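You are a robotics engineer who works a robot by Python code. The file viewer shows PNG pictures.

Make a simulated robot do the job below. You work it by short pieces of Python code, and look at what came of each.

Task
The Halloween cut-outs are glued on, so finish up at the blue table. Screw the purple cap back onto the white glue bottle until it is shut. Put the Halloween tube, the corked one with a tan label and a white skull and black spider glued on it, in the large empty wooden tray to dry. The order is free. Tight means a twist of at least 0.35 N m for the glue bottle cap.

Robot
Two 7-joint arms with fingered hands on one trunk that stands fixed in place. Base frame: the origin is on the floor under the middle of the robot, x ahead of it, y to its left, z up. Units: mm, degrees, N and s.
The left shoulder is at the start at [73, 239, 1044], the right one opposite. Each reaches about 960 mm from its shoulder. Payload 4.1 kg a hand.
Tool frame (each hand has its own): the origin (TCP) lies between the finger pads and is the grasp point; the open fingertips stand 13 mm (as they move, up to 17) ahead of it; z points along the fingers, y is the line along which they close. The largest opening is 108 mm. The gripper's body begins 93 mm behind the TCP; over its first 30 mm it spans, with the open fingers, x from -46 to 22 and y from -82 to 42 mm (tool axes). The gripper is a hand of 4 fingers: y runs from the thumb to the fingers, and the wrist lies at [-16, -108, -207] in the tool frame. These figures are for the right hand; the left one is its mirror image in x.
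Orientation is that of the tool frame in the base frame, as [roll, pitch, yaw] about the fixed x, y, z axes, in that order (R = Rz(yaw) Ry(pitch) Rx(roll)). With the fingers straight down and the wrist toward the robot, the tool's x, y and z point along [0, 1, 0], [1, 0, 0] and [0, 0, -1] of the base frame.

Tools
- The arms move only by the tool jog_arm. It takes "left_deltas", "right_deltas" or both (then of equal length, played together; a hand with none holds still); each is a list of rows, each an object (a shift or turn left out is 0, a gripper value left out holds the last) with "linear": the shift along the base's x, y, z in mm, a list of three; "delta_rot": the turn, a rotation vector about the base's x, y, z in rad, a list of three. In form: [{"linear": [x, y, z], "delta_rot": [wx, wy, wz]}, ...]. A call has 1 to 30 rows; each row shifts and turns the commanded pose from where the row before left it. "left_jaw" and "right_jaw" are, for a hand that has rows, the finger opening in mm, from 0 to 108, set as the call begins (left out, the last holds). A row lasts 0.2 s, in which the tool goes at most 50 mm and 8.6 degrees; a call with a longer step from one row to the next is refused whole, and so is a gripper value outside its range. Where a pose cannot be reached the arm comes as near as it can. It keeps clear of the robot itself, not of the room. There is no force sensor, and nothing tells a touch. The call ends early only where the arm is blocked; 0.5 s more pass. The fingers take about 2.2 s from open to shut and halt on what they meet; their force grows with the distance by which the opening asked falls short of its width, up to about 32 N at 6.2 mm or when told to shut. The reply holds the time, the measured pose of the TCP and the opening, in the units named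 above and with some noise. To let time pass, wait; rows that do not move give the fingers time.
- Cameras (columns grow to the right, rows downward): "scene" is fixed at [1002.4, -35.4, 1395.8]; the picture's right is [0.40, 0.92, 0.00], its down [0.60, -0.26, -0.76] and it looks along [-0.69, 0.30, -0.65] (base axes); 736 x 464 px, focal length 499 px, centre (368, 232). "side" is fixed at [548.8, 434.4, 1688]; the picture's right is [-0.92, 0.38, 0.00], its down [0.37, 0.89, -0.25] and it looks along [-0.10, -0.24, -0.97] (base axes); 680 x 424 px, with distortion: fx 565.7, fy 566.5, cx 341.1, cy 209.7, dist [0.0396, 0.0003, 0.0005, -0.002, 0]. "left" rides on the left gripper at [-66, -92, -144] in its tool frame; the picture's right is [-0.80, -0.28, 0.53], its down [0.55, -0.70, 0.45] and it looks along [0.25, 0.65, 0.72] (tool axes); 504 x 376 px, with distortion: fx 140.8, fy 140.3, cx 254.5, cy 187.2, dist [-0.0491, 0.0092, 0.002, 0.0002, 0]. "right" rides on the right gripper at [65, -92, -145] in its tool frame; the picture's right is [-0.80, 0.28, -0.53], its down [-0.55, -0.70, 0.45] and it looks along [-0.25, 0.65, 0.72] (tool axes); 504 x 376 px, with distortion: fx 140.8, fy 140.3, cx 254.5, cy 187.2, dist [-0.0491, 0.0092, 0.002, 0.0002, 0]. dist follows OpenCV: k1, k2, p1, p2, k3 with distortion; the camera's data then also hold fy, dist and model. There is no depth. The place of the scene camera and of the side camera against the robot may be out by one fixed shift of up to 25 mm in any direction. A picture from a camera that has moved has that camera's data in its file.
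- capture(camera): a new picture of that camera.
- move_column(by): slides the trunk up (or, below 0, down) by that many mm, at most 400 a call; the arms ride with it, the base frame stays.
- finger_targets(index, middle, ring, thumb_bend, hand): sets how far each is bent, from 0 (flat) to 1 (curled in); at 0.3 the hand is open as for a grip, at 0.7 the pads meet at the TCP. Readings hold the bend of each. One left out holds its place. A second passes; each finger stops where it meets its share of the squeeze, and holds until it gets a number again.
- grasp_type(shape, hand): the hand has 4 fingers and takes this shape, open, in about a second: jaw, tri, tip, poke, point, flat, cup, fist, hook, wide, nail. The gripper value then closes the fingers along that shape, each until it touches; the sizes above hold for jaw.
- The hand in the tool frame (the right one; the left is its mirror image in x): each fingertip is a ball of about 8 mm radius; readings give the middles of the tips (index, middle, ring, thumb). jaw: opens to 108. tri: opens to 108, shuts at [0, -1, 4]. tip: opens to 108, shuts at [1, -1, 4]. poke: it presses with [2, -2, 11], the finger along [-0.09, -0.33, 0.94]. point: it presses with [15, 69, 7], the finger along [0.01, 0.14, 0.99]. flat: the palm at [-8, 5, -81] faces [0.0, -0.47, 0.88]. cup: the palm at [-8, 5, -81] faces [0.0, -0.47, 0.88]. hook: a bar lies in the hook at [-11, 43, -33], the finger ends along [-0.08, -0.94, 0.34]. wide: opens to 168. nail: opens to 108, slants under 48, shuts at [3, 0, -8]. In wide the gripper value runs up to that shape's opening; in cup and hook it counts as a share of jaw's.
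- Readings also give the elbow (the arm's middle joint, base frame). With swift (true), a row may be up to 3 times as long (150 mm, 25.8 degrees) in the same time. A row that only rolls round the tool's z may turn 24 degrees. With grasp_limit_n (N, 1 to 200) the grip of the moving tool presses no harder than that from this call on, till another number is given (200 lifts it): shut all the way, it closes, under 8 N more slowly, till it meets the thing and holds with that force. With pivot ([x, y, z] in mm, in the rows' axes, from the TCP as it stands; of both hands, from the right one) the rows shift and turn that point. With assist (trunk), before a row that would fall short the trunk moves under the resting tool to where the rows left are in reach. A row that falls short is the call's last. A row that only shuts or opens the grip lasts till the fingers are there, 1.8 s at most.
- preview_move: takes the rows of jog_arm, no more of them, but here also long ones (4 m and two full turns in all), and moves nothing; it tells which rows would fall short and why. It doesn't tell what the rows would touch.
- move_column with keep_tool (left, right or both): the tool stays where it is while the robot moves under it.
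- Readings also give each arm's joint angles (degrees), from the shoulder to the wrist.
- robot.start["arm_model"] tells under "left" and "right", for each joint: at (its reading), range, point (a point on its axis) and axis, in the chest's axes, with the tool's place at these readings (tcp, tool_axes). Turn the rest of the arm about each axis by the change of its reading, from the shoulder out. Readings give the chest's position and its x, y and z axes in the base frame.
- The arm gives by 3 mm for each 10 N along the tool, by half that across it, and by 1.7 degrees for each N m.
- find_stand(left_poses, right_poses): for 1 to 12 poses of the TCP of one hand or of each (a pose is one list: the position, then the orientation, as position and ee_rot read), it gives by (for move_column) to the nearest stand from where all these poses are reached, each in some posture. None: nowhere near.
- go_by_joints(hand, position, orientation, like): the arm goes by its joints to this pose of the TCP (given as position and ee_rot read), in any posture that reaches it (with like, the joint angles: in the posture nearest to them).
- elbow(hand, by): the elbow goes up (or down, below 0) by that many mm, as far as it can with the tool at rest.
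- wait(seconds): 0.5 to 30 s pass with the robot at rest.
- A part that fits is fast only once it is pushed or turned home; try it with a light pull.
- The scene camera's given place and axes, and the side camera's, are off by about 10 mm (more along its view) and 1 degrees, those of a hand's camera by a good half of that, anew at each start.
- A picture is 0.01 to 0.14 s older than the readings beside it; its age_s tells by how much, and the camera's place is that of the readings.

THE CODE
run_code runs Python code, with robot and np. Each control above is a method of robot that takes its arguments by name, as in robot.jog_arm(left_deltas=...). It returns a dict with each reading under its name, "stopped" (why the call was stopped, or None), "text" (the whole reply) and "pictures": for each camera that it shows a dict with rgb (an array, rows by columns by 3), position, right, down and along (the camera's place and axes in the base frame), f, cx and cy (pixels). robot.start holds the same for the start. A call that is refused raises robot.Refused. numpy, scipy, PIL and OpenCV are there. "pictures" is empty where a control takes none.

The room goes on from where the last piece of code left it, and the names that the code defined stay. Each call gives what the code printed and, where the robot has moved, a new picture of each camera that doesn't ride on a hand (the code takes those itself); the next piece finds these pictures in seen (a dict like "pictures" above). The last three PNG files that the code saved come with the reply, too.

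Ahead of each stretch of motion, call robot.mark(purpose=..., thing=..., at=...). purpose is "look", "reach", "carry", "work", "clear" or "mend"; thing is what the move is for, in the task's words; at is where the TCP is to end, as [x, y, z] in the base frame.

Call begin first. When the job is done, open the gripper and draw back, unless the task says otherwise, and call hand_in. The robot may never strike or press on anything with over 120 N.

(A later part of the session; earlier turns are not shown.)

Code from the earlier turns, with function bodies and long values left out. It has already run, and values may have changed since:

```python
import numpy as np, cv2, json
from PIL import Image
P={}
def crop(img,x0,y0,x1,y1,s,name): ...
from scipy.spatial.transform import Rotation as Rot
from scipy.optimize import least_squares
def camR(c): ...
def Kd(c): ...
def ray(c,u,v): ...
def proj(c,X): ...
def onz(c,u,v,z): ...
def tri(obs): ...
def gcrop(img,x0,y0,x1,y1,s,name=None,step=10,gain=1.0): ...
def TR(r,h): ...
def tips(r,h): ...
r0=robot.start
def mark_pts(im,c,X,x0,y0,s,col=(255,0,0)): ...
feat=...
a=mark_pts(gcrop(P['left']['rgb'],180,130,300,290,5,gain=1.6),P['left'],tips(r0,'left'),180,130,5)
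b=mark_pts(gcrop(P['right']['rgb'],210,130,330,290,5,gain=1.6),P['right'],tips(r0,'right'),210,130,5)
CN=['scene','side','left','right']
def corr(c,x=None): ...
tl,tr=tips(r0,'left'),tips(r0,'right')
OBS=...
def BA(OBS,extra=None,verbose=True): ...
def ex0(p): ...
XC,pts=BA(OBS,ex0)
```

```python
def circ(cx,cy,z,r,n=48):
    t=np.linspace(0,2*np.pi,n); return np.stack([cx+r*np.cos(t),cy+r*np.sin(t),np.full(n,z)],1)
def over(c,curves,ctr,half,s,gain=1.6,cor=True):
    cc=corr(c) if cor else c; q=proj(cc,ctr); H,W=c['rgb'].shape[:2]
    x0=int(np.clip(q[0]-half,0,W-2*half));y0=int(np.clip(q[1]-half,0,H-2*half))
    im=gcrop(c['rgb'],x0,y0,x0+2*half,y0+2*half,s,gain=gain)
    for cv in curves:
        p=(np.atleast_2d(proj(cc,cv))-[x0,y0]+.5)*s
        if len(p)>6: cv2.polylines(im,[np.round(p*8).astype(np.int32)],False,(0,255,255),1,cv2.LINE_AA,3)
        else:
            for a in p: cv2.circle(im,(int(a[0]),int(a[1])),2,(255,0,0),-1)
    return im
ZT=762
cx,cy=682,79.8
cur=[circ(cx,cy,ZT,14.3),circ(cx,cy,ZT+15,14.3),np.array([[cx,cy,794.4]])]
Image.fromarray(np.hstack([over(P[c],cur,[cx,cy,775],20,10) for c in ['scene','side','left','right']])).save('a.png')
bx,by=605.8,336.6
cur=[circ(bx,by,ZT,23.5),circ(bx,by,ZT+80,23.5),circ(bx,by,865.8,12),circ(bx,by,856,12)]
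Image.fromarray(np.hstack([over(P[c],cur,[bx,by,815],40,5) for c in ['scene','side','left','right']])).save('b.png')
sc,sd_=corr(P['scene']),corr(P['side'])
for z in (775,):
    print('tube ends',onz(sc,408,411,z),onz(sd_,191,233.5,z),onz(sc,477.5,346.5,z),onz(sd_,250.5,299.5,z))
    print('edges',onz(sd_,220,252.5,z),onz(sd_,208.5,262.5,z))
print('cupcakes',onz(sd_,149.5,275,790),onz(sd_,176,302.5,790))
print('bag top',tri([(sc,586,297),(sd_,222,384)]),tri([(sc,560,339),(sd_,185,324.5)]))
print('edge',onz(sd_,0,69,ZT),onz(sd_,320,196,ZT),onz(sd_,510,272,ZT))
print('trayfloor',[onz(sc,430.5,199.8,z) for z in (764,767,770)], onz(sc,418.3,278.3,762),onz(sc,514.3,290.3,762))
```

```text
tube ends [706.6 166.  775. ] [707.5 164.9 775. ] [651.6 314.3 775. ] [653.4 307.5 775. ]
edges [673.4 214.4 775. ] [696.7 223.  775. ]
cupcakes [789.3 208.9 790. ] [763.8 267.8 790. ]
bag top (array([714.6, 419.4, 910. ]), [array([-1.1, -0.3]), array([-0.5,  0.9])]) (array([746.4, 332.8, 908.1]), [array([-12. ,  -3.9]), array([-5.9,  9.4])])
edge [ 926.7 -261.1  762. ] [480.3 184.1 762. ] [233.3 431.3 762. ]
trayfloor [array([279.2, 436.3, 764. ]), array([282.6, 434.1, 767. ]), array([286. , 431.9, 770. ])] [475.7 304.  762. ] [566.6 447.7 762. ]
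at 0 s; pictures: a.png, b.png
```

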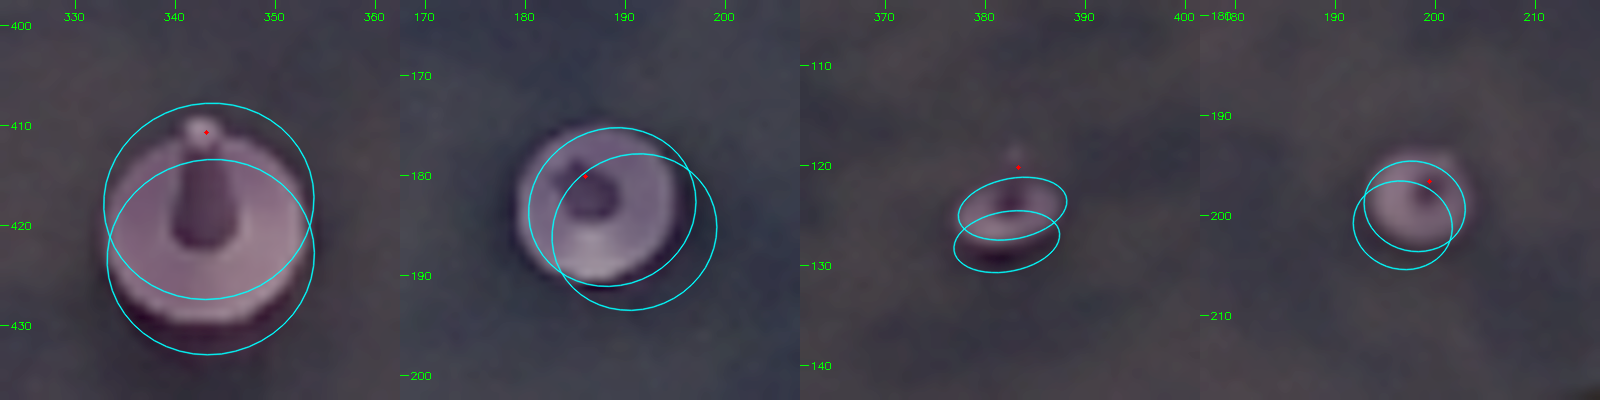

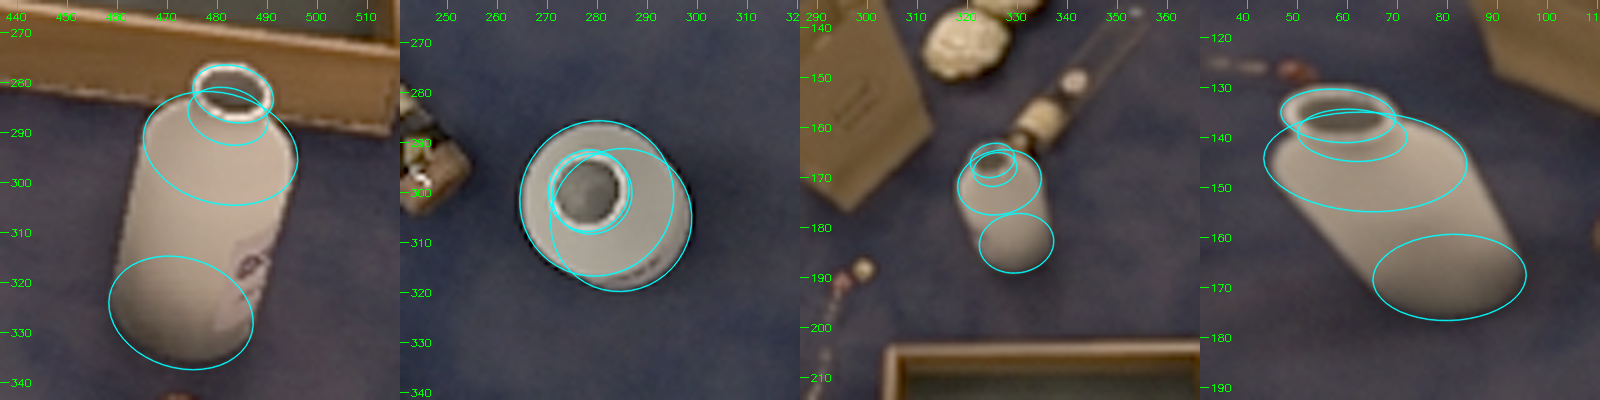

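```python
OBS=[o for o in OBS if not(isinstance(o[1],str) and o[1]=='captip')]
for c,uv in dict(scene=(342.6,410.5),side=(184.3,179.3),left=(383.1,118.8)).items(): OBS.append((P[c],'captip',uv,.6))
for c,uv in dict(scene=(343.1,420.4),side=(187.1,182.7),left=(382.3,124.8),right=(198.4,198.3)).items(): OBS.append((P[c],'captop',uv,.4))
XC,pts=BA(OBS,ex0)
R0=np.array([[0,1,0],[1,0,0],[0,0,-1.]]).T
def Rz(a): return Rot.from_euler('z',a,degrees=True).as_matrix()
def Rdown(th): return Rz(th)@R0
def Rside(az,p):
    z=np.array([np.cos(np.radians(az))*np.cos(np.radians(p)),np.sin(np.radians(az))*np.cos(np.radians(p)),-np.sin(np.radians(p))])
    y=np.array([np.sin(np.radians(az)),-np.cos(np.radians(az)),0]); return np.stack([np.cross(y,z),y,z],1)
def rowsfrom(p,R,poses):
    out=[]
    for q,S in poses:
        q=np.array(q,float)
        out.append(dict(linear=(q-p).tolist(),delta_rot=Rot.from_matrix(S@R.T).as_rotvec().tolist())); p,R=q,S
    return out
pl,Rl=TR(r0,'left'); pr,Rr=TR(r0,'right')
seq=[([680,238,900],Rdown(20)),([680,238,778],Rdown(20)),([680,238,900],Rdown(20)),([560,260,900],Rdown(30)),([421,440,860],Rdown(40)),([421,440,782],Rdown(40)),([421,440,900],Rdown(40))]
print(robot.preview_move(left_deltas=rowsfrom(pl,Rl,seq))['text'])
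seq=[([606,337,950],Rdown(0)),([606,337,865],Rdown(0))]+[([606,337,865],Rdown(t)) for t in range(-15,-226,-15)]
print(robot.preview_move(left_deltas=rowsfrom(pl,Rl,seq))['text'])
seq=[([606,337,950],Rdown(0)),([606,337,865],Rdown(0))]+[([606,337,865],Rdown(t)) for t in range(15,136,15)]
print(robot.preview_move(left_deltas=rowsfrom(pl,Rl,seq))['text'])
seq=[([590,250,850],Rside(80,18)),([606,337,812],Rside(80,18))]
print(robot.preview_move(right_deltas=rowsfrom(pr,Rr,seq))['text'])
```

```text
[ 4.1  2.  14.7]
[[  0.    2.6  -5.1  -0.1  -0.3   1. ]
 [  2.3  -0.2 -13.3   0.7  -0.2   0.1]
 [ -0.5   3.7  -1.2   0.2  -0.5   0.2]
 [  1.1   3.6  -1.3   0.3  -0.    0. ]]
A [477.1 304.1 803.3] [1.5 1.2 2.2]
B [568.2 446.8 803.4] [1.5 1.5 2.2]
C [276.1 432.8 803.4] [2.1 1.5 2.3]
D [367.2 576.6 803.2] [2.  2.  2.3]
bag1 [729.4 323.5 763.5] [1.7 1.5 2.6]
bag2 [705.5 416.1 763.6] [1.9 1.7 2.7]
bag3 [786.  337.8 763.4] [2.  2.  2.7]
captip [684.   79.5 799. ] [1.6 1.3 2.7]
captop [684.9  79.  775.1] [1.6 1.2 2.6]
mouth [606.1 336.6 866.4] [1.2 1.1 1.7]
red [652.3 450.  765.4] [1.7 1.6 2.9]
skull [676.9 236.9 786.7] [1.5 1.2 2.3]
star [656.6 294.8 790.9] [1.5 1.3 2.3]
yel [651.9 432.3 764.4] [1.9 1.6 5.4]
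left hand would fall short: row 5, 6, 7 (row 5: joint 4, 6 at its end (1 is at the shoulder); short by 162.0 mm and 7.0 degrees; another posture of the arm reaches the last pose; with assist the robot looks for a place from which the rows are in reach)
left fingertips at the last pose, as now bent (base frame): [[473.0, 472.0, 897.0], [461.0, 487.0, 897.0], [450.0, 501.0, 901.0], [369.0, 405.0, 899.0]]
every row is in reach
left fingertips at the last pose, as now bent (base frame): [[568.0, 386.0, 862.0], [554.0, 373.0, 862.0], [541.0, 360.0, 866.0], [643.0, 288.0, 864.0]]
left hand would fall short: row 10 (row 10: joint 7 at its end (1 is at the shoulder); short by 0.0 mm and 6.0 degrees; another posture of the arm reaches the last pose; with assist the robot looks for a place from which the rows are in reach)
left fingertips at the last pose, as now bent (base frame): [[568.0, 386.0, 862.0], [554.0, 373.0, 862.0], [541.0, 360.0, 866.0], [643.0, 288.0, 864.0]]
right hand would fall short: row 1, 2 (row 1: joint 5 at its end (1 is at the shoulder); short by 30.0 mm and 7.0 degrees; another posture of the arm reaches the last pose; with assist the robot looks for a place from which the rows are in reach)
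right fingertips at the last pose, as now bent (base frame): [[666.0, 331.0, 820.0], [666.0, 325.0, 802.0], [665.0, 316.0, 786.0], [545.0, 346.0, 805.0]]
at 0 s; pictures: scene, side
```

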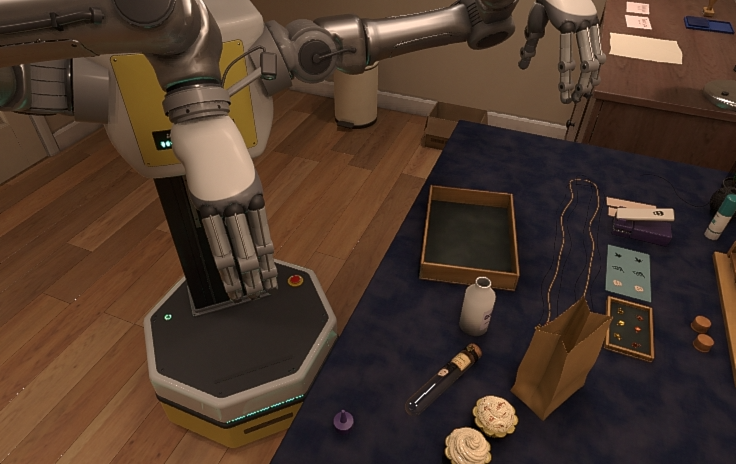

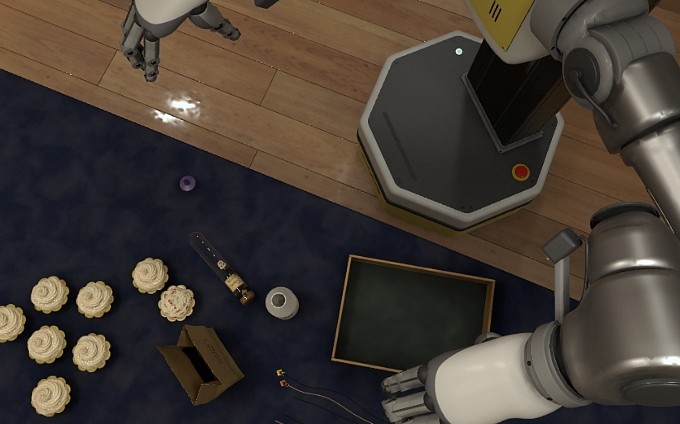

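```python
AM=robot.start['arm_model']
def chest(r): return np.array(r['chest position'],float),np.array(r['chest axes'],float).T
CH=chest(r0)
def FK(h,q,ch=None,full=False):
    m=AM[h]; cp,cR=ch or CH
    R=np.eye(3);t=np.zeros(3);J=[];Ax=[]
    for i in range(7):
        a=np.array(m['axis'][i]);a=a/np.linalg.norm(a);p=np.array(m['point'][i])
        J.append(cp+cR@(R@p+t));Ax.append(cR@R@a)
        Ri=Rot.from_rotvec(a*np.radians(q[i]-m['at'][i])).as_matrix()
        t=t+R@(p-Ri@p);R=R@Ri
    p=cp+cR@(R@np.array(m['tcp'])+t);S=cR@R@np.array(m['tool_axes']).T
    return (p,S,np.array(J),np.array(Ax)) if full else (p,S)
for h in ['left','right']: print(FK(h,r0[h+'_joint angles'],full=True)[0],r0[h+'_position'],FK(h,r0[h+'_joint angles'],full=True)[2])
def IK(h,p,S,q0,ch=None,w=0.02):
    lo,hi=np.array(AM[h]['range']).T
    q0=np.clip(q0,lo+2.01,hi-2.01)
    def f(q):
        a,B=FK(h,q,ch); return np.r_[a-p,300*Rot.from_matrix(B@S.T).as_rotvec(),w*(q-q0)]
    s=least_squares(f,q0,bounds=(lo+2,hi-2),max_nfev=60); return s.x,np.linalg.norm(s.fun[:6])
rng=np.random.default_rng(0)
def sols(h,p,S,n=14,ch=None):
    lo,hi=np.array(AM[h]['range']).T;out=[]
    for i in range(n):
        q,e=IK(h,np.array(p,float),S,rng.uniform(lo,hi),ch)
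        if e<1: out.append(q)
    out.sort(key=lambda q:q[2])
    for q in out: J=FK(h,q,ch,True)[2]; print(q,'elbow',J[3],'wrist',J[5])
print('right side');sols('right',[606,337,812],Rside(80,18),20)
print('left tray');sols('left',[421,440,782],Rdown(20),12)
print('right tray');sols('right',[421,440,782],Rdown(45),12)
```

```text
[ 449.6  499.8 1102.6] [452.4, 500.2, 1099.3] [[  70.5  166.6 1043.6]
 [  73.9  240.2 1043.8]
 [  78.7  354.9 1046.5]
 [ 111.7  621.2 1075.2]
 [ 184.1  587.9 1151.4]
 [ 340.7  515.6 1309.1]
 [ 373.9  515.6 1265.4]]
[ 581.7    7.5 1033.1] [584.2, 8.1, 1030.9] [[  70.7 -164.7 1043.6]
 [  91.3 -229.7 1071.2]
 [ 187.3 -270.7 1119.2]
 [ 421.6 -337.1 1235.3]
 [ 472.8 -242.2 1258.2]
 [ 472.9   -9.1 1239.6]
 [ 506.1   -9.1 1195.9]]
right side
[  77.1    7.4  -98.5   81.2  -15.1  -49.3 -170. ] elbow [ 453.6 -167.6  948.1] wrist [464.5 157.  860.5]
[ 64.    5.3 -83.7  80.6 -17.2 -46.9 170. ] elbow [ 422.6 -176.4  871.5] wrist [464.5 157.  860.5]
[ 38.6 -10.3 -54.1  79.5 -18.6 -41.2 124. ] elbow [ 303.5 -118.7  755.6] wrist [464.5 157.  860.5]
[ 36.  -12.9 -50.8  79.5 -18.4 -40.6 118.2] elbow [ 287.1 -105.9  749.3] wrist [464.4 157.  860.5]
[ 29.3 -21.  -42.   79.3 -17.3 -39.1 101.5] elbow [242.5 -66.2 742.5] wrist [464.5 157.  860.5]
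[ 29.3 -21.  -42.   79.3 -17.3 -39.1 101.5] elbow [242.5 -66.2 742.4] wrist [464.5 156.9 860.5]
left tray
[  21.6  110.   -38.5  132.6 -126.7   50.7  -99.7] elbow [ 101.6  603.6 1166.3] wrist [313.7 418.1 988.8]
[-34.1 145.  -23.9 136.4 -14.8 -32.3 162.7] elbow [ 208.   485.5 1301.1] wrist [313.8 418.2 988.9]
[-25.4 125.5 -21.1 142.   10.6 -41.1 125.5] elbow [ 134.7  564.6 1236.8] wrist [313.8 418.2 988.9]
[  61.5  -13.3   77.1  136.4  -35.1 -111.1  -63.5] elbow [396.9 123.9 853.5] wrist [313.8 418.2 988.9]
[ 122.5   30.5  143.5  132.2  -49.5  -56.1 -133. ] elbow [ 413.2  280.  1275.4] wrist [313.7 418.2 988.9]
right tray
[ 129.2  -19.  -110.8   76.1   77.   -31.9   97.4] elbow [ 320.4   62.9 1171.7] wrist [356.  352.  988.9]
[114.7 -16.4 -99.5  75.4  66.3 -47.   89.6] elbow [ 366.6   34.1 1118.5] wrist [356.  352.  988.9]
[ 116.8  -18.8  -97.4   50.7  -89.6   44.  -122.2] elbow [ 351.8   48.1 1122.1] wrist [356. 352. 989.]
[ 114.8  -18.6  -94.6   50.7  -93.4   46.1 -122.3] elbow [ 356.7   44.7 1114.2] wrist [356.  352.  988.9]
[106.6 -16.4 -93.1  74.8  60.2 -54.8  84.6] elbow [ 381.1   22.2 1080.7] wrist [356. 352. 989.]
[ 98.3 -17.3 -86.6  73.9  53.5 -62.2  78.9] elbow [ 386.6   14.2 1038.8] wrist [356.  352.  988.9]
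at 0 s; pictures: none, as the robot has not moved
```

```python
def short(t): return t.split('\n')[0][:170]
q0=np.array(r0['right_joint angles'])
for az in (50,65,80,95,110):
    for p in (15,25,35,45):
        q,e=IK('right',np.array([606,337,812.]),Rside(az,p),np.array([80,5,-95,70,-140,50,-30.]))
        J=FK('right',q,None,True)[2]
        d=Rside(az,p)[:,2]
        seq=[(np.array([606,337,822])-90*d,Rside(az,p)),([606,337,812],Rside(az,p))]
        print(az,p,q,round(e,1),J[3],'|',short(robot.preview_move(right_deltas=rowsfrom(pr,Rr,seq))['text'])[:110])
for th in (20,40,57):
    seq=[([680,238,900],Rdown(20)),([680,238,778],Rdown(20)),([660,238,900],Rdown(20)),([520,260,900],Rdown(th)),([421,440,860],Rdown(th)),([421,440,782],Rdown(th)),([421,440,900],Rdown(th))]
    print('R',th,short(robot.preview_move(right_deltas=rowsfrom(pr,Rr,seq))['text']))
for th in (15,-90,-123):
    seq=[([680,238,900],Rdown(20)),([680,238,778],Rdown(20)),([660,238,900],Rdown(20)),([560,300,900],Rdown((th+20)/2)),([431,445,860],Rdown(th)),([431,445,782],Rdown(th)),([431,445,900],Rdown(th))]
    print('L',th,short(robot.preview_move(left_deltas=rowsfrom(pl,Rl,seq))['text']))
```

```text
50 15 [  98.6  -10.7  -98.2   71.5 -162.    81.9   15.9] 0.0 [ 412.8  -20.1 1048.5] | every row is in reach
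50 25 [  94.    -7.7  -88.1   72.  -160.4   82.    -1.8] 0.0 [ 425.4  -42.6 1033.1] | every row is in reach
50 35 [  98.    -7.9  -87.3   67.8 -148.3   79.5  -11.1] 0.0 [ 422.2  -34.4 1057. ] | every row is in reach
50 45 [ 100.8   -8.8  -86.2   61.5 -137.5   78.4  -22.6] 0.0 [ 415.9  -24.  1071.5] | every row is in reach
65 15 [ 108.6   -8.2 -111.4   78.2 -162.    66.5   30.5] 0.0 [ 410.8  -19.4 1106.2] | every row is in reach
65 25 [  96.3   -0.5  -93.1   79.4 -162.    66.9   -0.7] 0.0 [ 445.5  -80.2 1059. ] | every row is in reach
65 35 [  95.1   -0.   -87.    76.2 -152.8   67.1  -17.8] 0.0 [ 447.1  -84.2 1056. ] | every row is in reach
65 45 [  99.3   -1.6  -87.3   70.  -139.7   66.3  -29.3] 0.0 [ 439.6  -67.2 1078.7] | every row is in reach
80 15 [ 127.7  -21.  -135.1   79.3 -162.    52.5   65.4] 20.4 [ 328.5   61.8 1153. ] | right hand would fall short: row 1, 2 (row 1: joint 5 at its end (1 is at the shoulder); short by 40.0 mm and 
80 25 [ 131.2  -20.2 -136.6   79.8 -162.    42.8   62.4] 2.1 [ 320.7   62.8 1171. ] | right hand would fall short: row 2 (row 2: joint 5 at its end (1 is at the shoulder); short by 83.0 mm and 1.0
80 35 [  92.5    6.3  -86.4   78.6 -153.9   50.5  -27.5] 0.0 [ 462.  -127.4 1051.9] | every row is in reach
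80 45 [  98.1    4.3  -88.7   73.  -139.1   51.   -39.2] 0.0 [ 454.6 -104.2 1082.7] | every row is in reach
95 15 [  63.6    8.7  -62.    75.5 -162.    22.   -56.1] 0.0 [ 432.3 -199.5  884. ] | every row is in reach
95 25 [  82.9   11.3  -81.3   77.4 -162.    27.9  -33.5] 0.0 [ 467.6 -177.9 1000.9] | every row is in reach
95 35 [  93.4    9.9  -89.9   74.5 -147.2   29.   -38.7] 0.0 [ 467.4 -148.1 1063.4] | every row is in reach
95 45 [  99.2    7.7  -93.8   70.  -129.8   31.1  -53.5] 0.0 [ 460.  -123.5 1095.2] | every row is in reach
110 15 [  80.8   10.8  -83.5   64.2 -157.4   -3.   -37.8] 0.0 [ 464.9 -178.9  985.1] | every row is in reach
110 25 [  91.2   10.5  -93.6   66.1 -153.5    1.4  -33.8] 0.0 [ 469.  -157.3 1047.9] | every row is in reach
110 35 [  75.2    9.2  -71.9   60.9  -99.3   21.6 -119.8] 0.1 [ 456.8 -179.7  952.3] | every row is in reach
110 45 [  83.5    9.1  -77.8   61.1 -103.8   27.1 -111.1] 0.0 [ 465.3 -162.  1003. ] | every row is in reach
R 20 right hand would fall short: row 5, 6, 7 (row 5: the arm would meet the robot's body; short by 51.0 mm and 0.0 degrees; no clear posture reaches the last pose from here; 
R 40 right hand would fall short: row 5, 6, 7 (row 5: the arm would meet the robot's body; short by 28.0 mm and 0.0 degrees; no clear posture reaches the last pose from here; 
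R 57 every row is in reach
L 15 left hand would fall short: row 5, 6, 7 (row 5: joint 4, 6 at its end (1 is at the shoulder); short by 100.0 mm and 2.0 degrees; another posture of the arm reaches the la
L -90 every row is in reach
L -123 every row is in reach
at 0 s; pictures: scene, side
```

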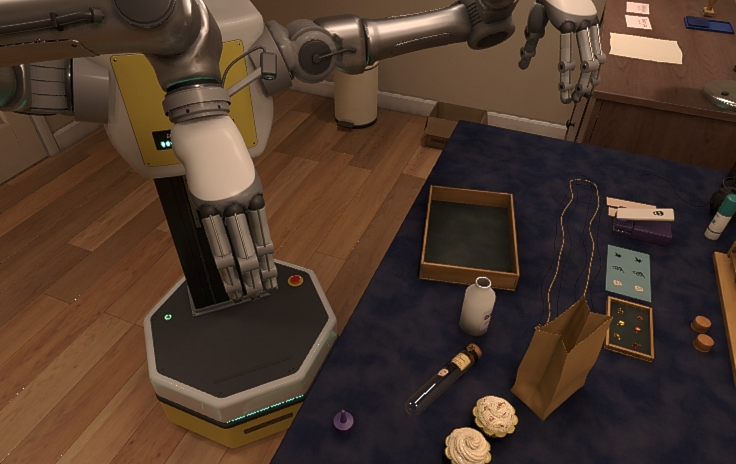

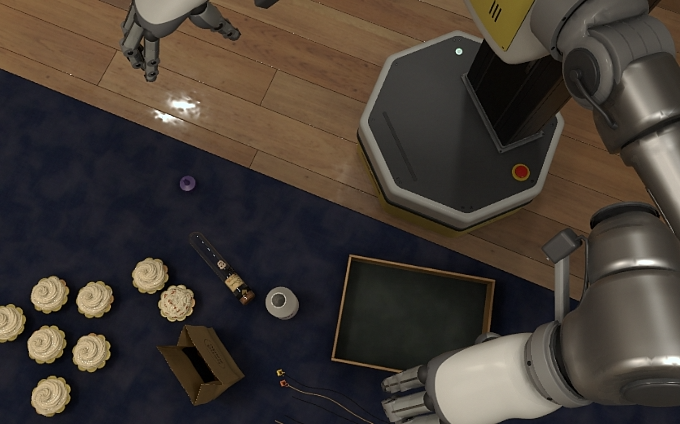

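```python
from scipy.interpolate import CubicSpline, PchipInterpolator
CMD={'left':(np.array([452.4,500.2,1099.3]),Rl),'right':(np.array([584.2,8.1,1030.9]),Rr)}
def path(h,wps,v=42,w=7.5,n=None,ease=True):
    p0,S0=CMD[h]; ps=[p0]+[np.array(a,float) for a,b in wps]; Ss=[S0]+[b for a,b in wps]
    seg=[max(np.linalg.norm(ps[i+1]-ps[i])/v,np.degrees(Rot.from_matrix(Ss[i+1]@Ss[i].T).magnitude())/w,1e-3) for i in range(len(wps))]
    T=np.r_[0,np.cumsum(seg)]
    fp=PchipInterpolator(T,np.array(ps))
    from scipy.spatial.transform import Slerp
    fr=Slerp(T,Rot.from_matrix(np.array(Ss)))
    N=n or max(2,int(np.ceil(T[-1]+(1.5 if ease else 0))))
    while True:
        wgt=np.ones(N)
        if ease and N>=4: wgt[0]=.5;wgt[-1]=.35;wgt[-2]=.75
        u=np.clip(np.cumsum(wgt)/wgt.sum()*T[-1],0,T[-1])
        poses=[(fp(t),fr(t).as_matrix()) for t in u]
        rows=rowsfrom(p0,S0,poses)
        if max(np.linalg.norm(r['linear']) for r in rows)<49.5 and max(np.degrees(np.linalg.norm(r['delta_rot'])) for r in rows)<max(8.5,w*1.1): return rows,poses
        N+=1
def show(r,hs=('left','right')):
    print('stopped',r['stopped'],'clock',r['clock'])
    for h in hs:
        p,S=TR(r,h)
        print(h,p,'err',p-CMD[h][0],np.degrees(Rot.from_matrix(S@CMD[h][1].T).as_rotvec()),'w',r[h+'_grip_width'],r[h+'_shape'],r[h+'_bend'],'\n  tips',r[h+'_fingertips'],'\n  q',r[h+'_joint angles'],'elbow',r[h+'_elbow'])
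def go(left=None,right=None,preview=False,v=42,w=7.5,n=None,ease=True,**kw):
    global LAST
    W={h:x for h,x in (('left',left),('right',right)) if x}
    out={h:path(h,x,v,w,n,ease) for h,x in W.items()}
    N=max(len(o[0]) for o in out.values())
    out={h:path(h,x,v,w,N,ease) for h,x in W.items()}
    args={h+'_deltas':o[0] for h,o in out.items()}
    pv=robot.preview_move(**args)['text']
    ok='every row is in reach' in pv
    if preview or not ok:
        print(N,'rows:',pv); return None
    r=robot.jog_arm(**args,**kw)
    for h,o in out.items(): CMD[h]=o[1][-1]
    LAST=r; print(N,'rows'); show(r,list(W)); 
    if r['stopped'] or 'short' in r['text']: print(r['text'])
    return r
def cap(c):
    r=robot.capture(camera=c); p=r['pictures'][c]; p['name']=c; p['read']={k:v for k,v in r.items() if k!='pictures'}; return p
sc,sd_=corr(P['scene']),corr(P['side'])
print('tube ends',onz(sc,408,411,776),onz(sd_,191,233.5,776),onz(sc,477.5,346.5,776),onz(sd_,250.5,299.5,776))
print('edges',onz(sd_,220,252.5,776),onz(sd_,208.5,262.5,776))
robot.mark(purpose='reach',thing='Halloween tube',at=[679,238,778])
r=go(left=[([640,280,960],Rdown(16)),([679,238,870],Rdown(20.6))],left_jaw=50)
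Q1={c:cap(c) for c in ['left','scene','side']}
Image.fromarray(cv2.resize(Q1['left']['rgb'],None,fx=2.5,fy=2.5,interpolation=cv2.INTER_CUBIC)).save('a.png')
```

```text
tube ends [707.  166.3 776. ] [707.6 166.2 776. ] [652.  314.3 776. ] [653.6 308.1 776. ]
edges [673.6 215.4 776. ] [696.8 223.9 776. ]
12 rows
stopped None clock 4.0
left [677.7 237.6 872.1] err [-1.3 -0.4  2.1] [0.3 0.  0.1] w 51.3 jaw [0.52, 0.51, 0.51, 0.5] 
  tips [[-7.8, 32.1, 3.9], [10.5, 32.7, 4.0], [27.2, 34.3, -0.6], [2.7, -33.9, 3.6]] 
  q [60.7, 54.5, -51.1, 115.8, 45.0, -99.0, 83.1] elbow [375.8, 480.1, 984.3]
at 4 s; pictures: scene, side, a.png
```

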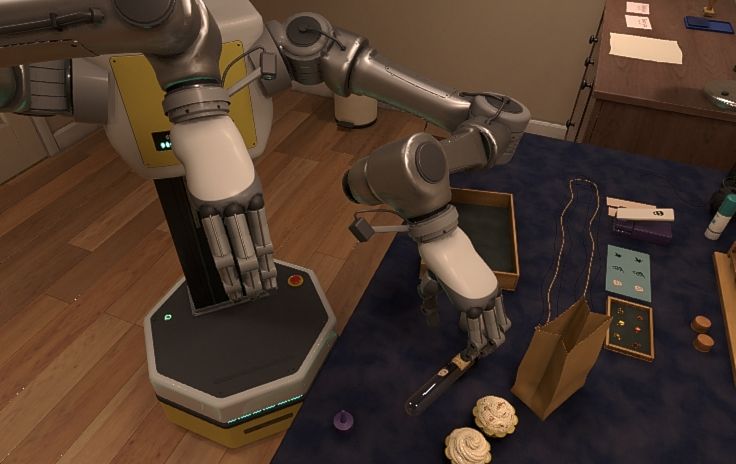

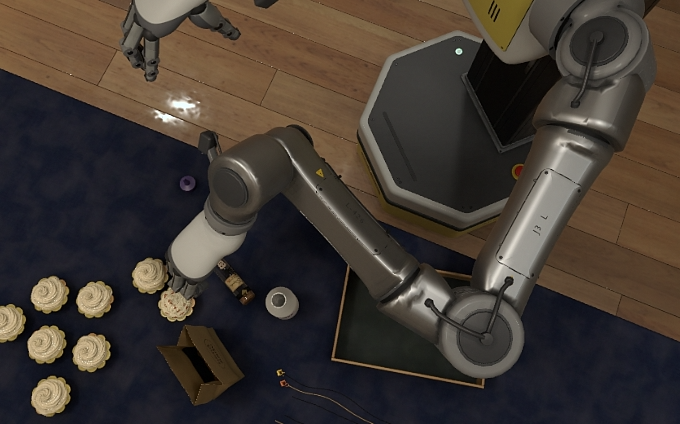

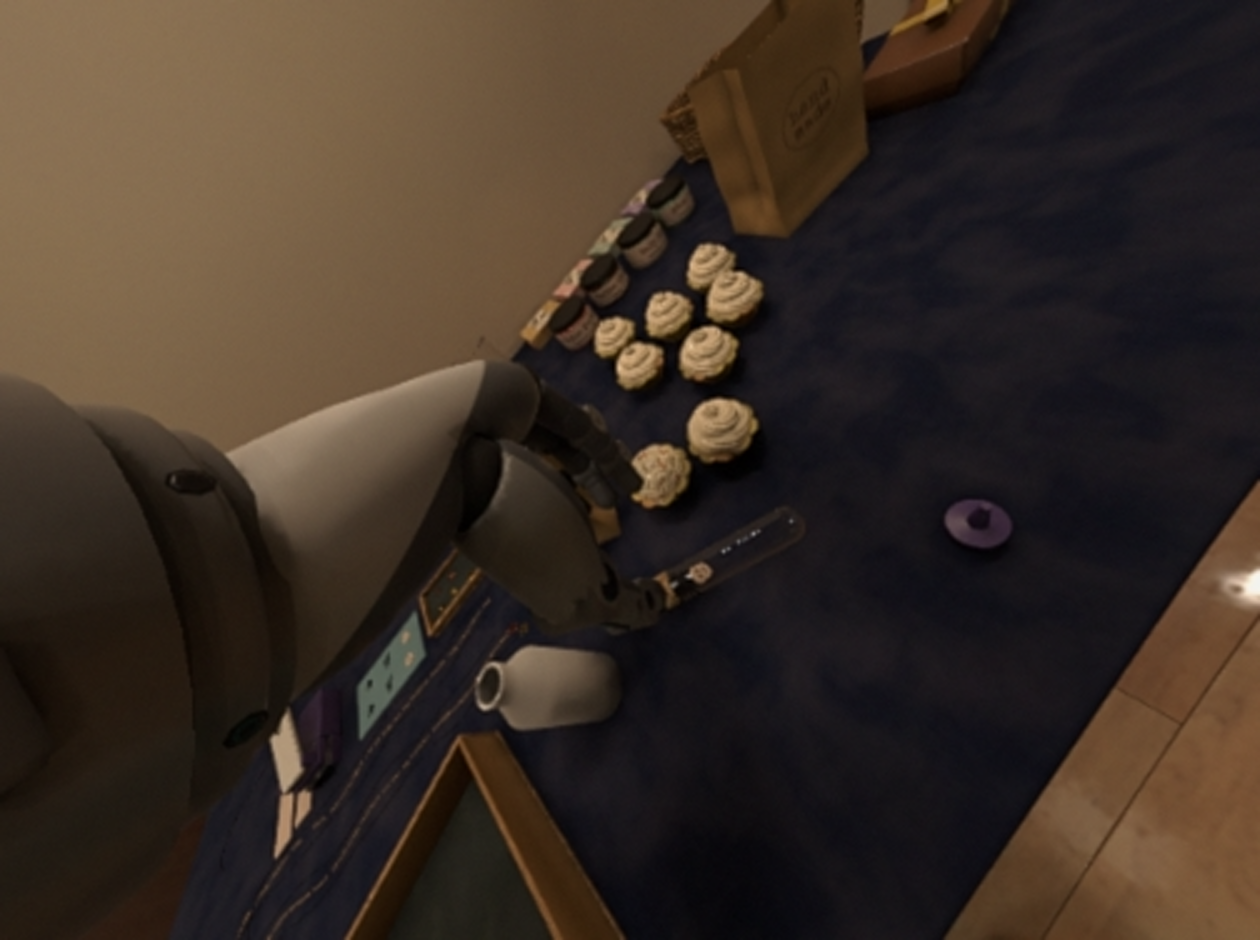

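```python
c=Q1['left'];cc=corr(c)
for k in ['skull','captip','captop','mouth','B']: print(k,proj(cc,pts[k]))
a=gcrop(c['rgb'],250,190,340,250,8,gain=1.7); b=gcrop(c['rgb'],365,185,425,245,8,gain=1.7)
Image.fromarray(np.hstack([a,b])).save('a.png')
gcrop(c['rgb'],170,240,270,320,8,'b.png',gain=1.5)
a=mark_pts(gcrop(Q1['scene']['rgb'],400,280,520,380,8,gain=1.7),corr(Q1['scene']),tips(Q1['scene']['read'],'left'),400,280,8)
Image.fromarray(a).save('c.png')
print(proj(corr(Q1['scene']),tips(Q1['scene']['read'],'left')))
print(c['read']['left_position'],c['read']['chest position'])
```

```text
skull [278.9 229. ]
captip [395.  203.1]
captop [391.4 209. ]
mouth [192.7 275.3]
B [179.9 294.9]
Traceback (most recent call last):
  File "code11", line 7, in <module>
    a=mark_pts(gcrop(Q1['scene']['rgb'],400,280,520,380,8,gain=1.7),corr(Q1['scene']),tips(Q1['scene']['read'],'left'),400,280,8)
                                                                                      ~~~~^^^^^^^^^^^^^^^^^^^^^^^^^^^^
  File "code3", line 5, in tips
    p,R=TR(r,h); return p+np.array(r[h+'_fingertips'])@R.T
        ~~^^^^^
  File "code3", line 3, in TR
    return np.array(r[h+'_position'],float),Rot.from_euler('xyz',r[h+'_ee_rot'],degrees=True).as_matrix()
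                    ~^^^^^^^^^^^^^^^
KeyError: 'left_position'
at 4 s; pictures: a.png, b.png
```

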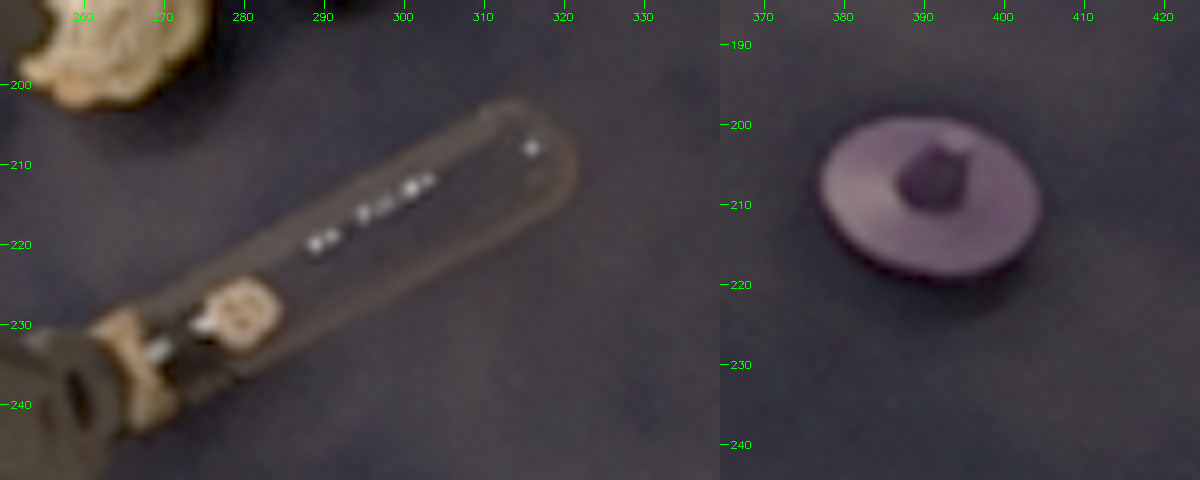

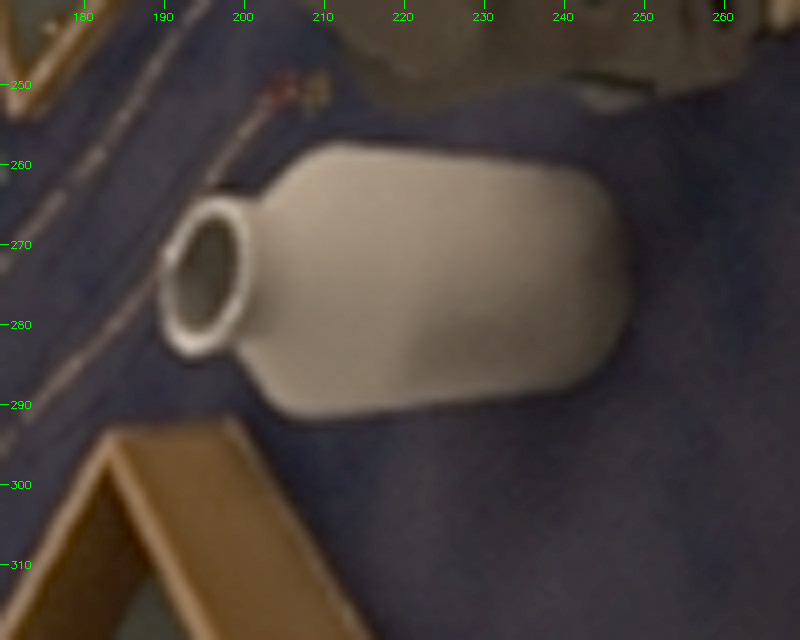

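```python
c=Q1['left']; RD1=LAST
for k,uv in dict(skull=(279.8,228.4),captip=(394,201.6),captop=(390.7,208.8),mouth=(195.3,274),B=(182.8,292.8),red=(204.7,250.7),yel=(209,251),Bb=(198.7,291.5)).items(): OBS.append((c,k,uv,.5))
OBS+=[(P['scene'],'Bb',(514.3,290.3),.6),(P['scene'],'Ab',(418.3,278.3),.6),(P['right'],'Ab',(20,224.7),.8)]
def ex1(p): return ex0(p)+[(p['bag1'][2]-p['Bb'][2])/.7,(p['Ab'][2]-p['Bb'][2])/.5]+list((p['Ab']-p['A'])[:2]/.5)+list((p['Bb']-p['B'])[:2]/.5)+list((p['captip']-p['captop'])[:2]/.3)
print(proj(corr(P['right']),[477,304,763]),proj(corr(P['right']),[477,304,803]))
XC,pts=BA(OBS,ex1)
a=mark_pts(gcrop(Q1['scene']['rgb'],400,280,520,380,8,gain=1.7),corr(Q1['scene']),tips(RD1,'left'),400,280,8)
Image.fromarray(a).save('c.png')
print(proj(corr(Q1['scene']),tips(RD1,'left')))
def tubecurves(a,b,r=12.5):
    a=np.array(a,float);b=np.array(b,float);d=(b-a)/np.linalg.norm(b-a);u=np.cross(d,[0,0,1]);u/=np.linalg.norm(u);w=np.cross(u,d)
    t=np.linspace(0,2*np.pi,40)[:,None]
    return [a+(b-a)*s+r*(np.cos(t)*u+np.sin(t)*w) for s in (.08,.3,.5,.7,1)]
cur=tubecurves([707.5,166,775],[653,309,775])
Image.fromarray(np.hstack([over(c,cur,[680,238,775],50,5) for c in [P['scene'],P['side'],Q1['left']]])).save('a.png')
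```

```text
[ 19.8 224. ] [ -2. 218.]
[ 5.1  1.1 17.3]
[[  0.6   3.   -6.2   0.1  -0.2   1. ]
 [  2.5  -0.9 -14.4   0.9  -0.3   0.1]
 [ -0.    3.3  -3.5   0.3  -0.3  -0. ]
 [  0.6   3.1  -1.1   0.5  -0.1   0.1]]
A [476.6 304.3 799.6] [1.1 1.1 1.4]
Ab [476.6 304.2 760. ] [1.2 1.1 1.6]
B [568.7 448.2 799.8] [1.1 1.2 1.4]
Bb [568.6 448.2 760. ] [1.2 1.3 1.6]
C [273.7 434.1 799.6] [1.5 1.4 1.5]
D [365.7 579.3 799.5] [1.6 1.6 1.5]
bag1 [730.8 324.2 760. ] [1.3 1.3 1.6]
bag2 [706.9 417.3 760.1] [1.5 1.5 1.7]
bag3 [787.8 338.7 759.9] [1.5 1.7 1.7]
captip [685.6  78.2 796.6] [1.1 0.9 1.9]
captop [685.6  78.1 771.4] [1.1 0.8 1.8]
mouth [606.6 337.1 864.2] [0.9 1.  1.2]
red [653.5 451.6 760.7] [1.2 1.3 1.9]
skull [677.8 237.  783.6] [1.  0.9 1.7]
star [657.5 295.2 787.9] [1.1 1.1 1.8]
yel [652.6 433.8 761.4] [1.2 1.3 2.1]
  res side captip [-0.8 -0.6]
[[465.5 353.9]
 [474.3 346.3]
 [483.4 337.8]
 [432.3 320.4]]
at 4 s; pictures: c.png, a.png
```

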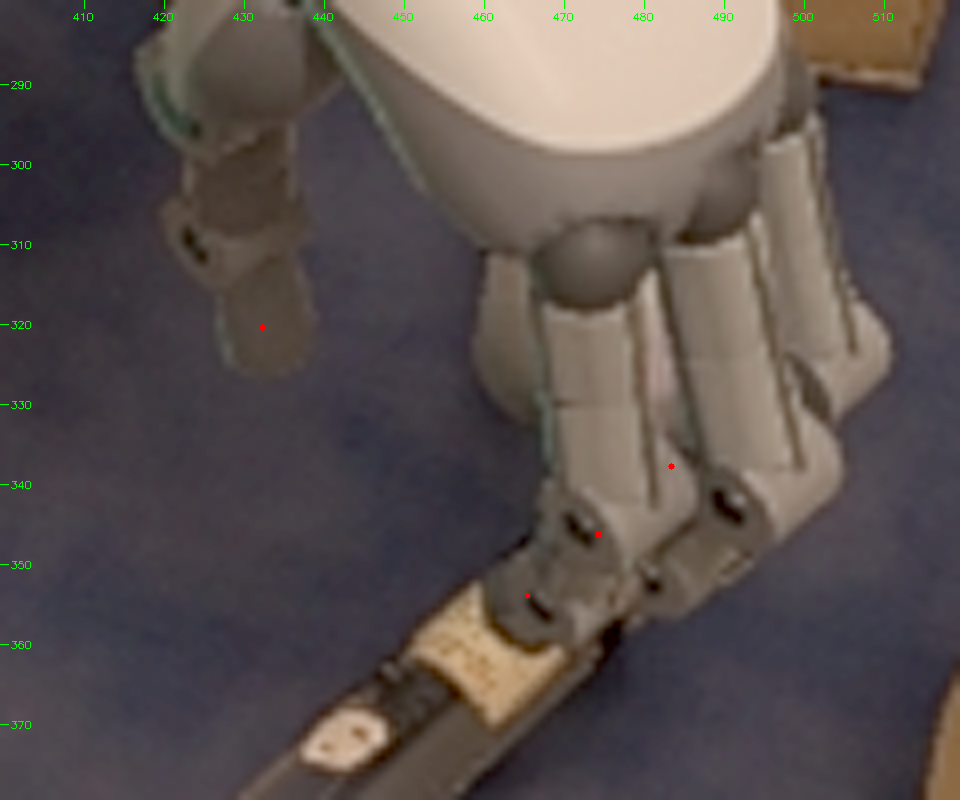

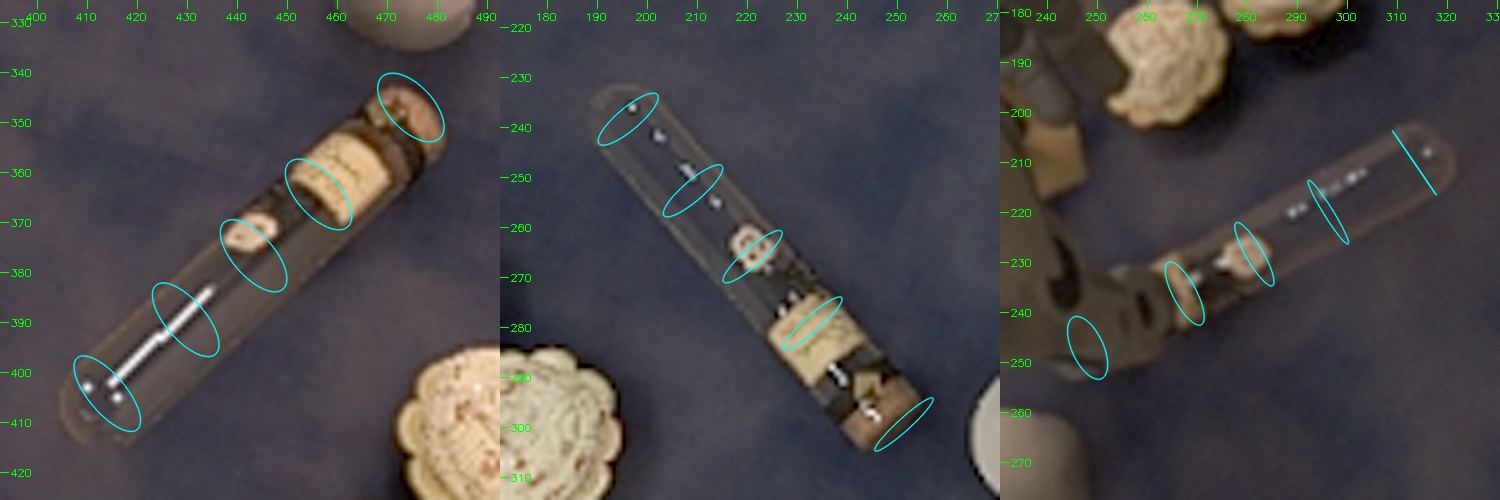

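```python
ZT=760
p,S=TR(RD1,'left')
def ontoolx(c,u,v,p,S,x):
    o,w=ray(corr(c),u,v);o=S.T@(o-p);w=S.T@w;return o+w*(x-o[0])/w[0]
print('mid PIP',ontoolx(Q1['scene'],490.7,342,p,S,2),'mid DIP',ontoolx(Q1['scene'],481,352.5,p,S,3),'idx PIP',ontoolx(Q1['scene'],472,345,p,S,-17),'idx DIP',ontoolx(Q1['scene'],467,355.5,p,S,-15))
sc,sd_,lc=corr(P['scene']),corr(P['side']),corr(Q1['left'])
print('cup rim',tri([(sc,495,418.5),(sd_,176,302.5)]),tri([(sc,467.5,449.5),(sd_,149.5,275)]))
print('cup top',tri([(sc,473.5,443),(sd_,146,271),(lc,285.5,165)]))
cur=[]
for x,y in [(765,268),(790,209)]: cur+=[circ(x,y,788,30),circ(x,y,800,22),circ(x,y,812,10)]
Image.fromarray(np.hstack([over(c,cur,[778,238,790],45,5) for c in [P['scene'],P['side'],Q1['left']]])).save('a.png')
print(Rdown(21).T@(np.array([765,268,788])-[683,235,775]),Rdown(21).T@(np.array([790,209,788])-[683,235,775]))
```

```text
mid PIP [  2.   56.6 -36.7] mid DIP [ 3.  47.4 -4.4] idx PIP [-17.   42.6 -34.5] idx DIP [-15.   38.3  -6.1]
cup rim (array([767.2, 267.7, 780.5]), [array([-0.4, -0.1]), array([-0.2,  0.3])]) (array([791.4, 209. , 784.6]), [array([0., 0.]), array([ 0., -0.])])
cup top (array([792.1, 208. , 805.4]), [array([-4. , -0.4]), array([-1.3,  1.9]), array([-1. ,  0.2])])
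[  1.4  88.4 -13. ] [-62.6  90.6 -13. ]
at 4 s; pictures: a.png
```

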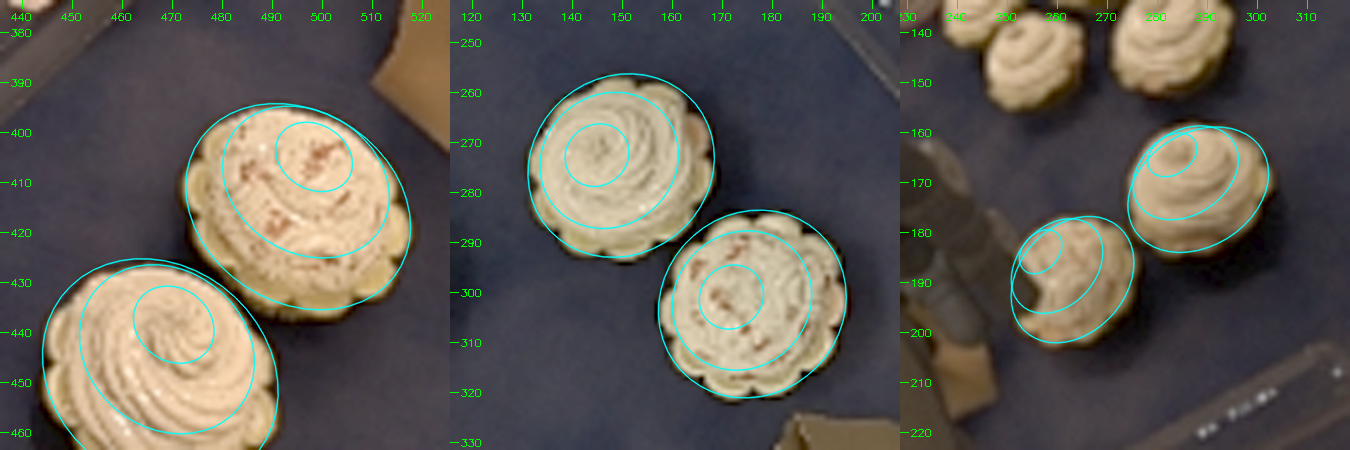

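```python
robot.mark(purpose='reach',thing='Halloween tube',at=[682,236,775])
r=go(left=[([682,235.5,815],Rdown(21.2)),([682,235.5,774],Rdown(21.2))],v=22,left_jaw=41)
RD2=r
Q2={c:cap(c) for c in ['left','scene']}
a=gcrop(Q2['left']['rgb'],190,130,400,290,4,gain=1.7); b=gcrop(Q2['scene']['rgb'],380,300,540,460,4,gain=1.7)
Image.fromarray(np.hstack([a,b])).save('a.png')
```

```text
6 rows
stopped None clock 5.6
left [680.8 235.1 774.9] err [-1.2 -0.4  0.9] [-0.   0.1 -0.1] w 40.7 jaw [0.55, 0.55, 0.55, 0.55] 
  tips [[-8.6, 28.5, 4.0], [9.1, 27.7, 4.2], [26.6, 29.5, 0.4], [1.3, -27.6, 2.4]] 
  q [53.4, 51.7, -56.8, 112.6, 35.3, -91.6, 85.8] elbow [361.9, 477.2, 932.8]
at 6 s; pictures: scene, side, a.png
```

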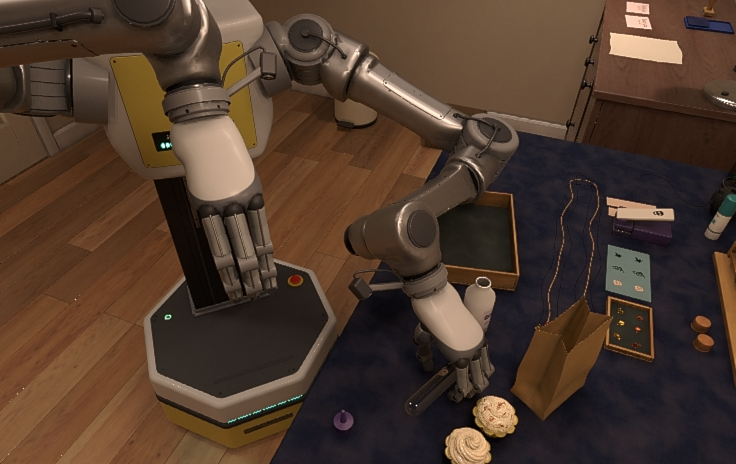

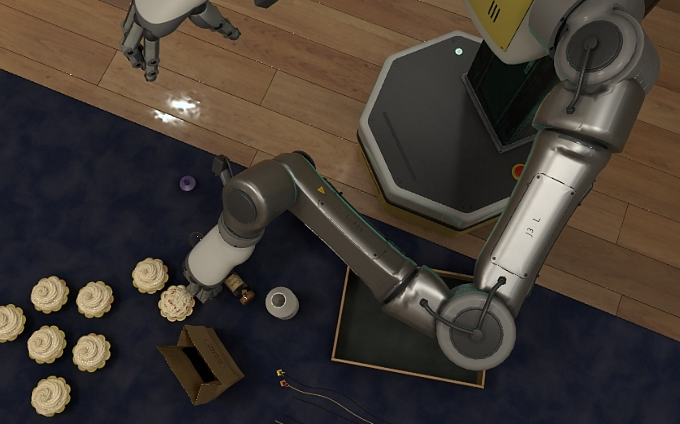

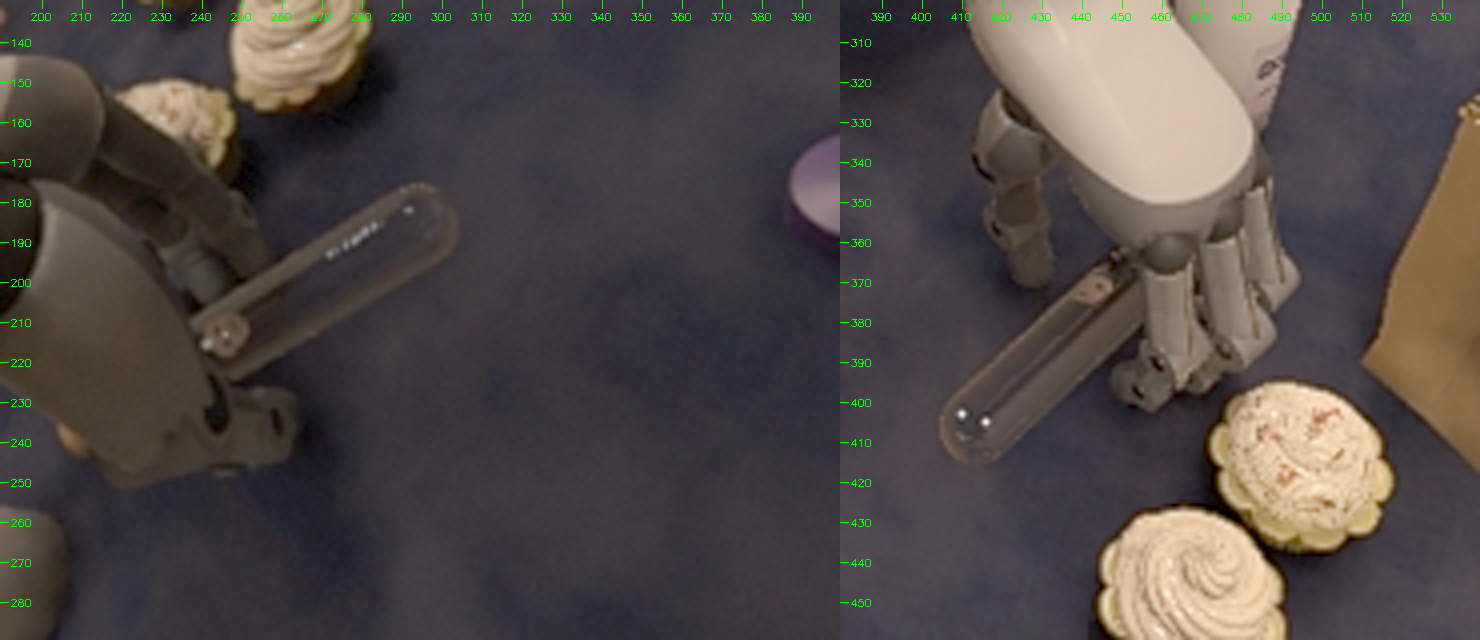

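```python
Z=[dict(linear=[0,0,0])]
r=robot.jog_arm(left_deltas=Z,left_jaw=0,grasp_limit_n=10); LAST=r; show(r,['left']); print(r['text'][:300])
Q3={c:cap(c) for c in ['left','scene']}
a=gcrop(Q3['left']['rgb'],190,130,400,290,4,gain=1.7); b=gcrop(Q3['scene']['rgb'],380,300,540,460,4,gain=1.7)
Image.fromarray(np.hstack([a,b])).save('a.png')
TC=(pts['A']+pts['B']+pts['C']+pts['D'])/4; print(TC)
for th in (-100,-110,-122):
    go(left=[([682,235.5,810],Rdown(21.2)),([640,240,905],Rdown(0)),([520,330,915],Rdown(-60)),([428,438,860],Rdown(th)),([425,440,800],Rdown(th))],preview=True)
```

```text
stopped None clock 6.9
left [681.1 235.3 775.4] err [-0.9 -0.2  1.4] [ 0. -0.  0.] w 20.4 jaw [0.63, 0.64, 0.64, 0.62] 
  tips [[-8.6, 16.3, 4.3], [10.0, 15.6, 4.0], [26.4, 15.6, 0.7], [1.7, -20.7, 2.8]] 
  q [53.4, 51.7, -56.8, 112.6, 35.3, -91.6, 85.8] elbow [361.9, 477.2, 932.8]
clock: 6.9
left_position: [681.1, 235.3, 775.4]
left_ee_rot: [180.0, 0.0, 111.2]
left_grip_width: 20.4
left_shape: jaw
left_bend: [0.63, 0.64, 0.64, 0.62]
left_fingertips: [[-8.6, 16.3, 4.3], [10.0, 15.6, 4.0], [26.4, 15.6, 0.7], [1.7, -20.7, 2.8]]
left_joint angles: [53.4, 51.7, -56.8, 112.6, 35.3,
[421.2 441.5 799.6]
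20 rows: every row is in reach
left fingertips at the last pose, as now bent (base frame): [[412.0, 424.0, 797.0], [431.0, 422.0, 797.0], [448.0, 420.0, 800.0], [429.0, 460.0, 798.0]]
22 rows: every row is in reach
left fingertips at the last pose, as now bent (base frame): [[410.0, 426.0, 797.0], [428.0, 421.0, 797.0], [444.0, 416.0, 800.0], [432.0, 458.0, 798.0]]
23 rows: every row is in reach
left fingertips at the last pose, as now bent (base frame): [[407.0, 430.0, 797.0], [424.0, 420.0, 797.0], [439.0, 412.0, 800.0], [436.0, 457.0, 798.0]]
at 7 s; pictures: scene, side, a.png
```

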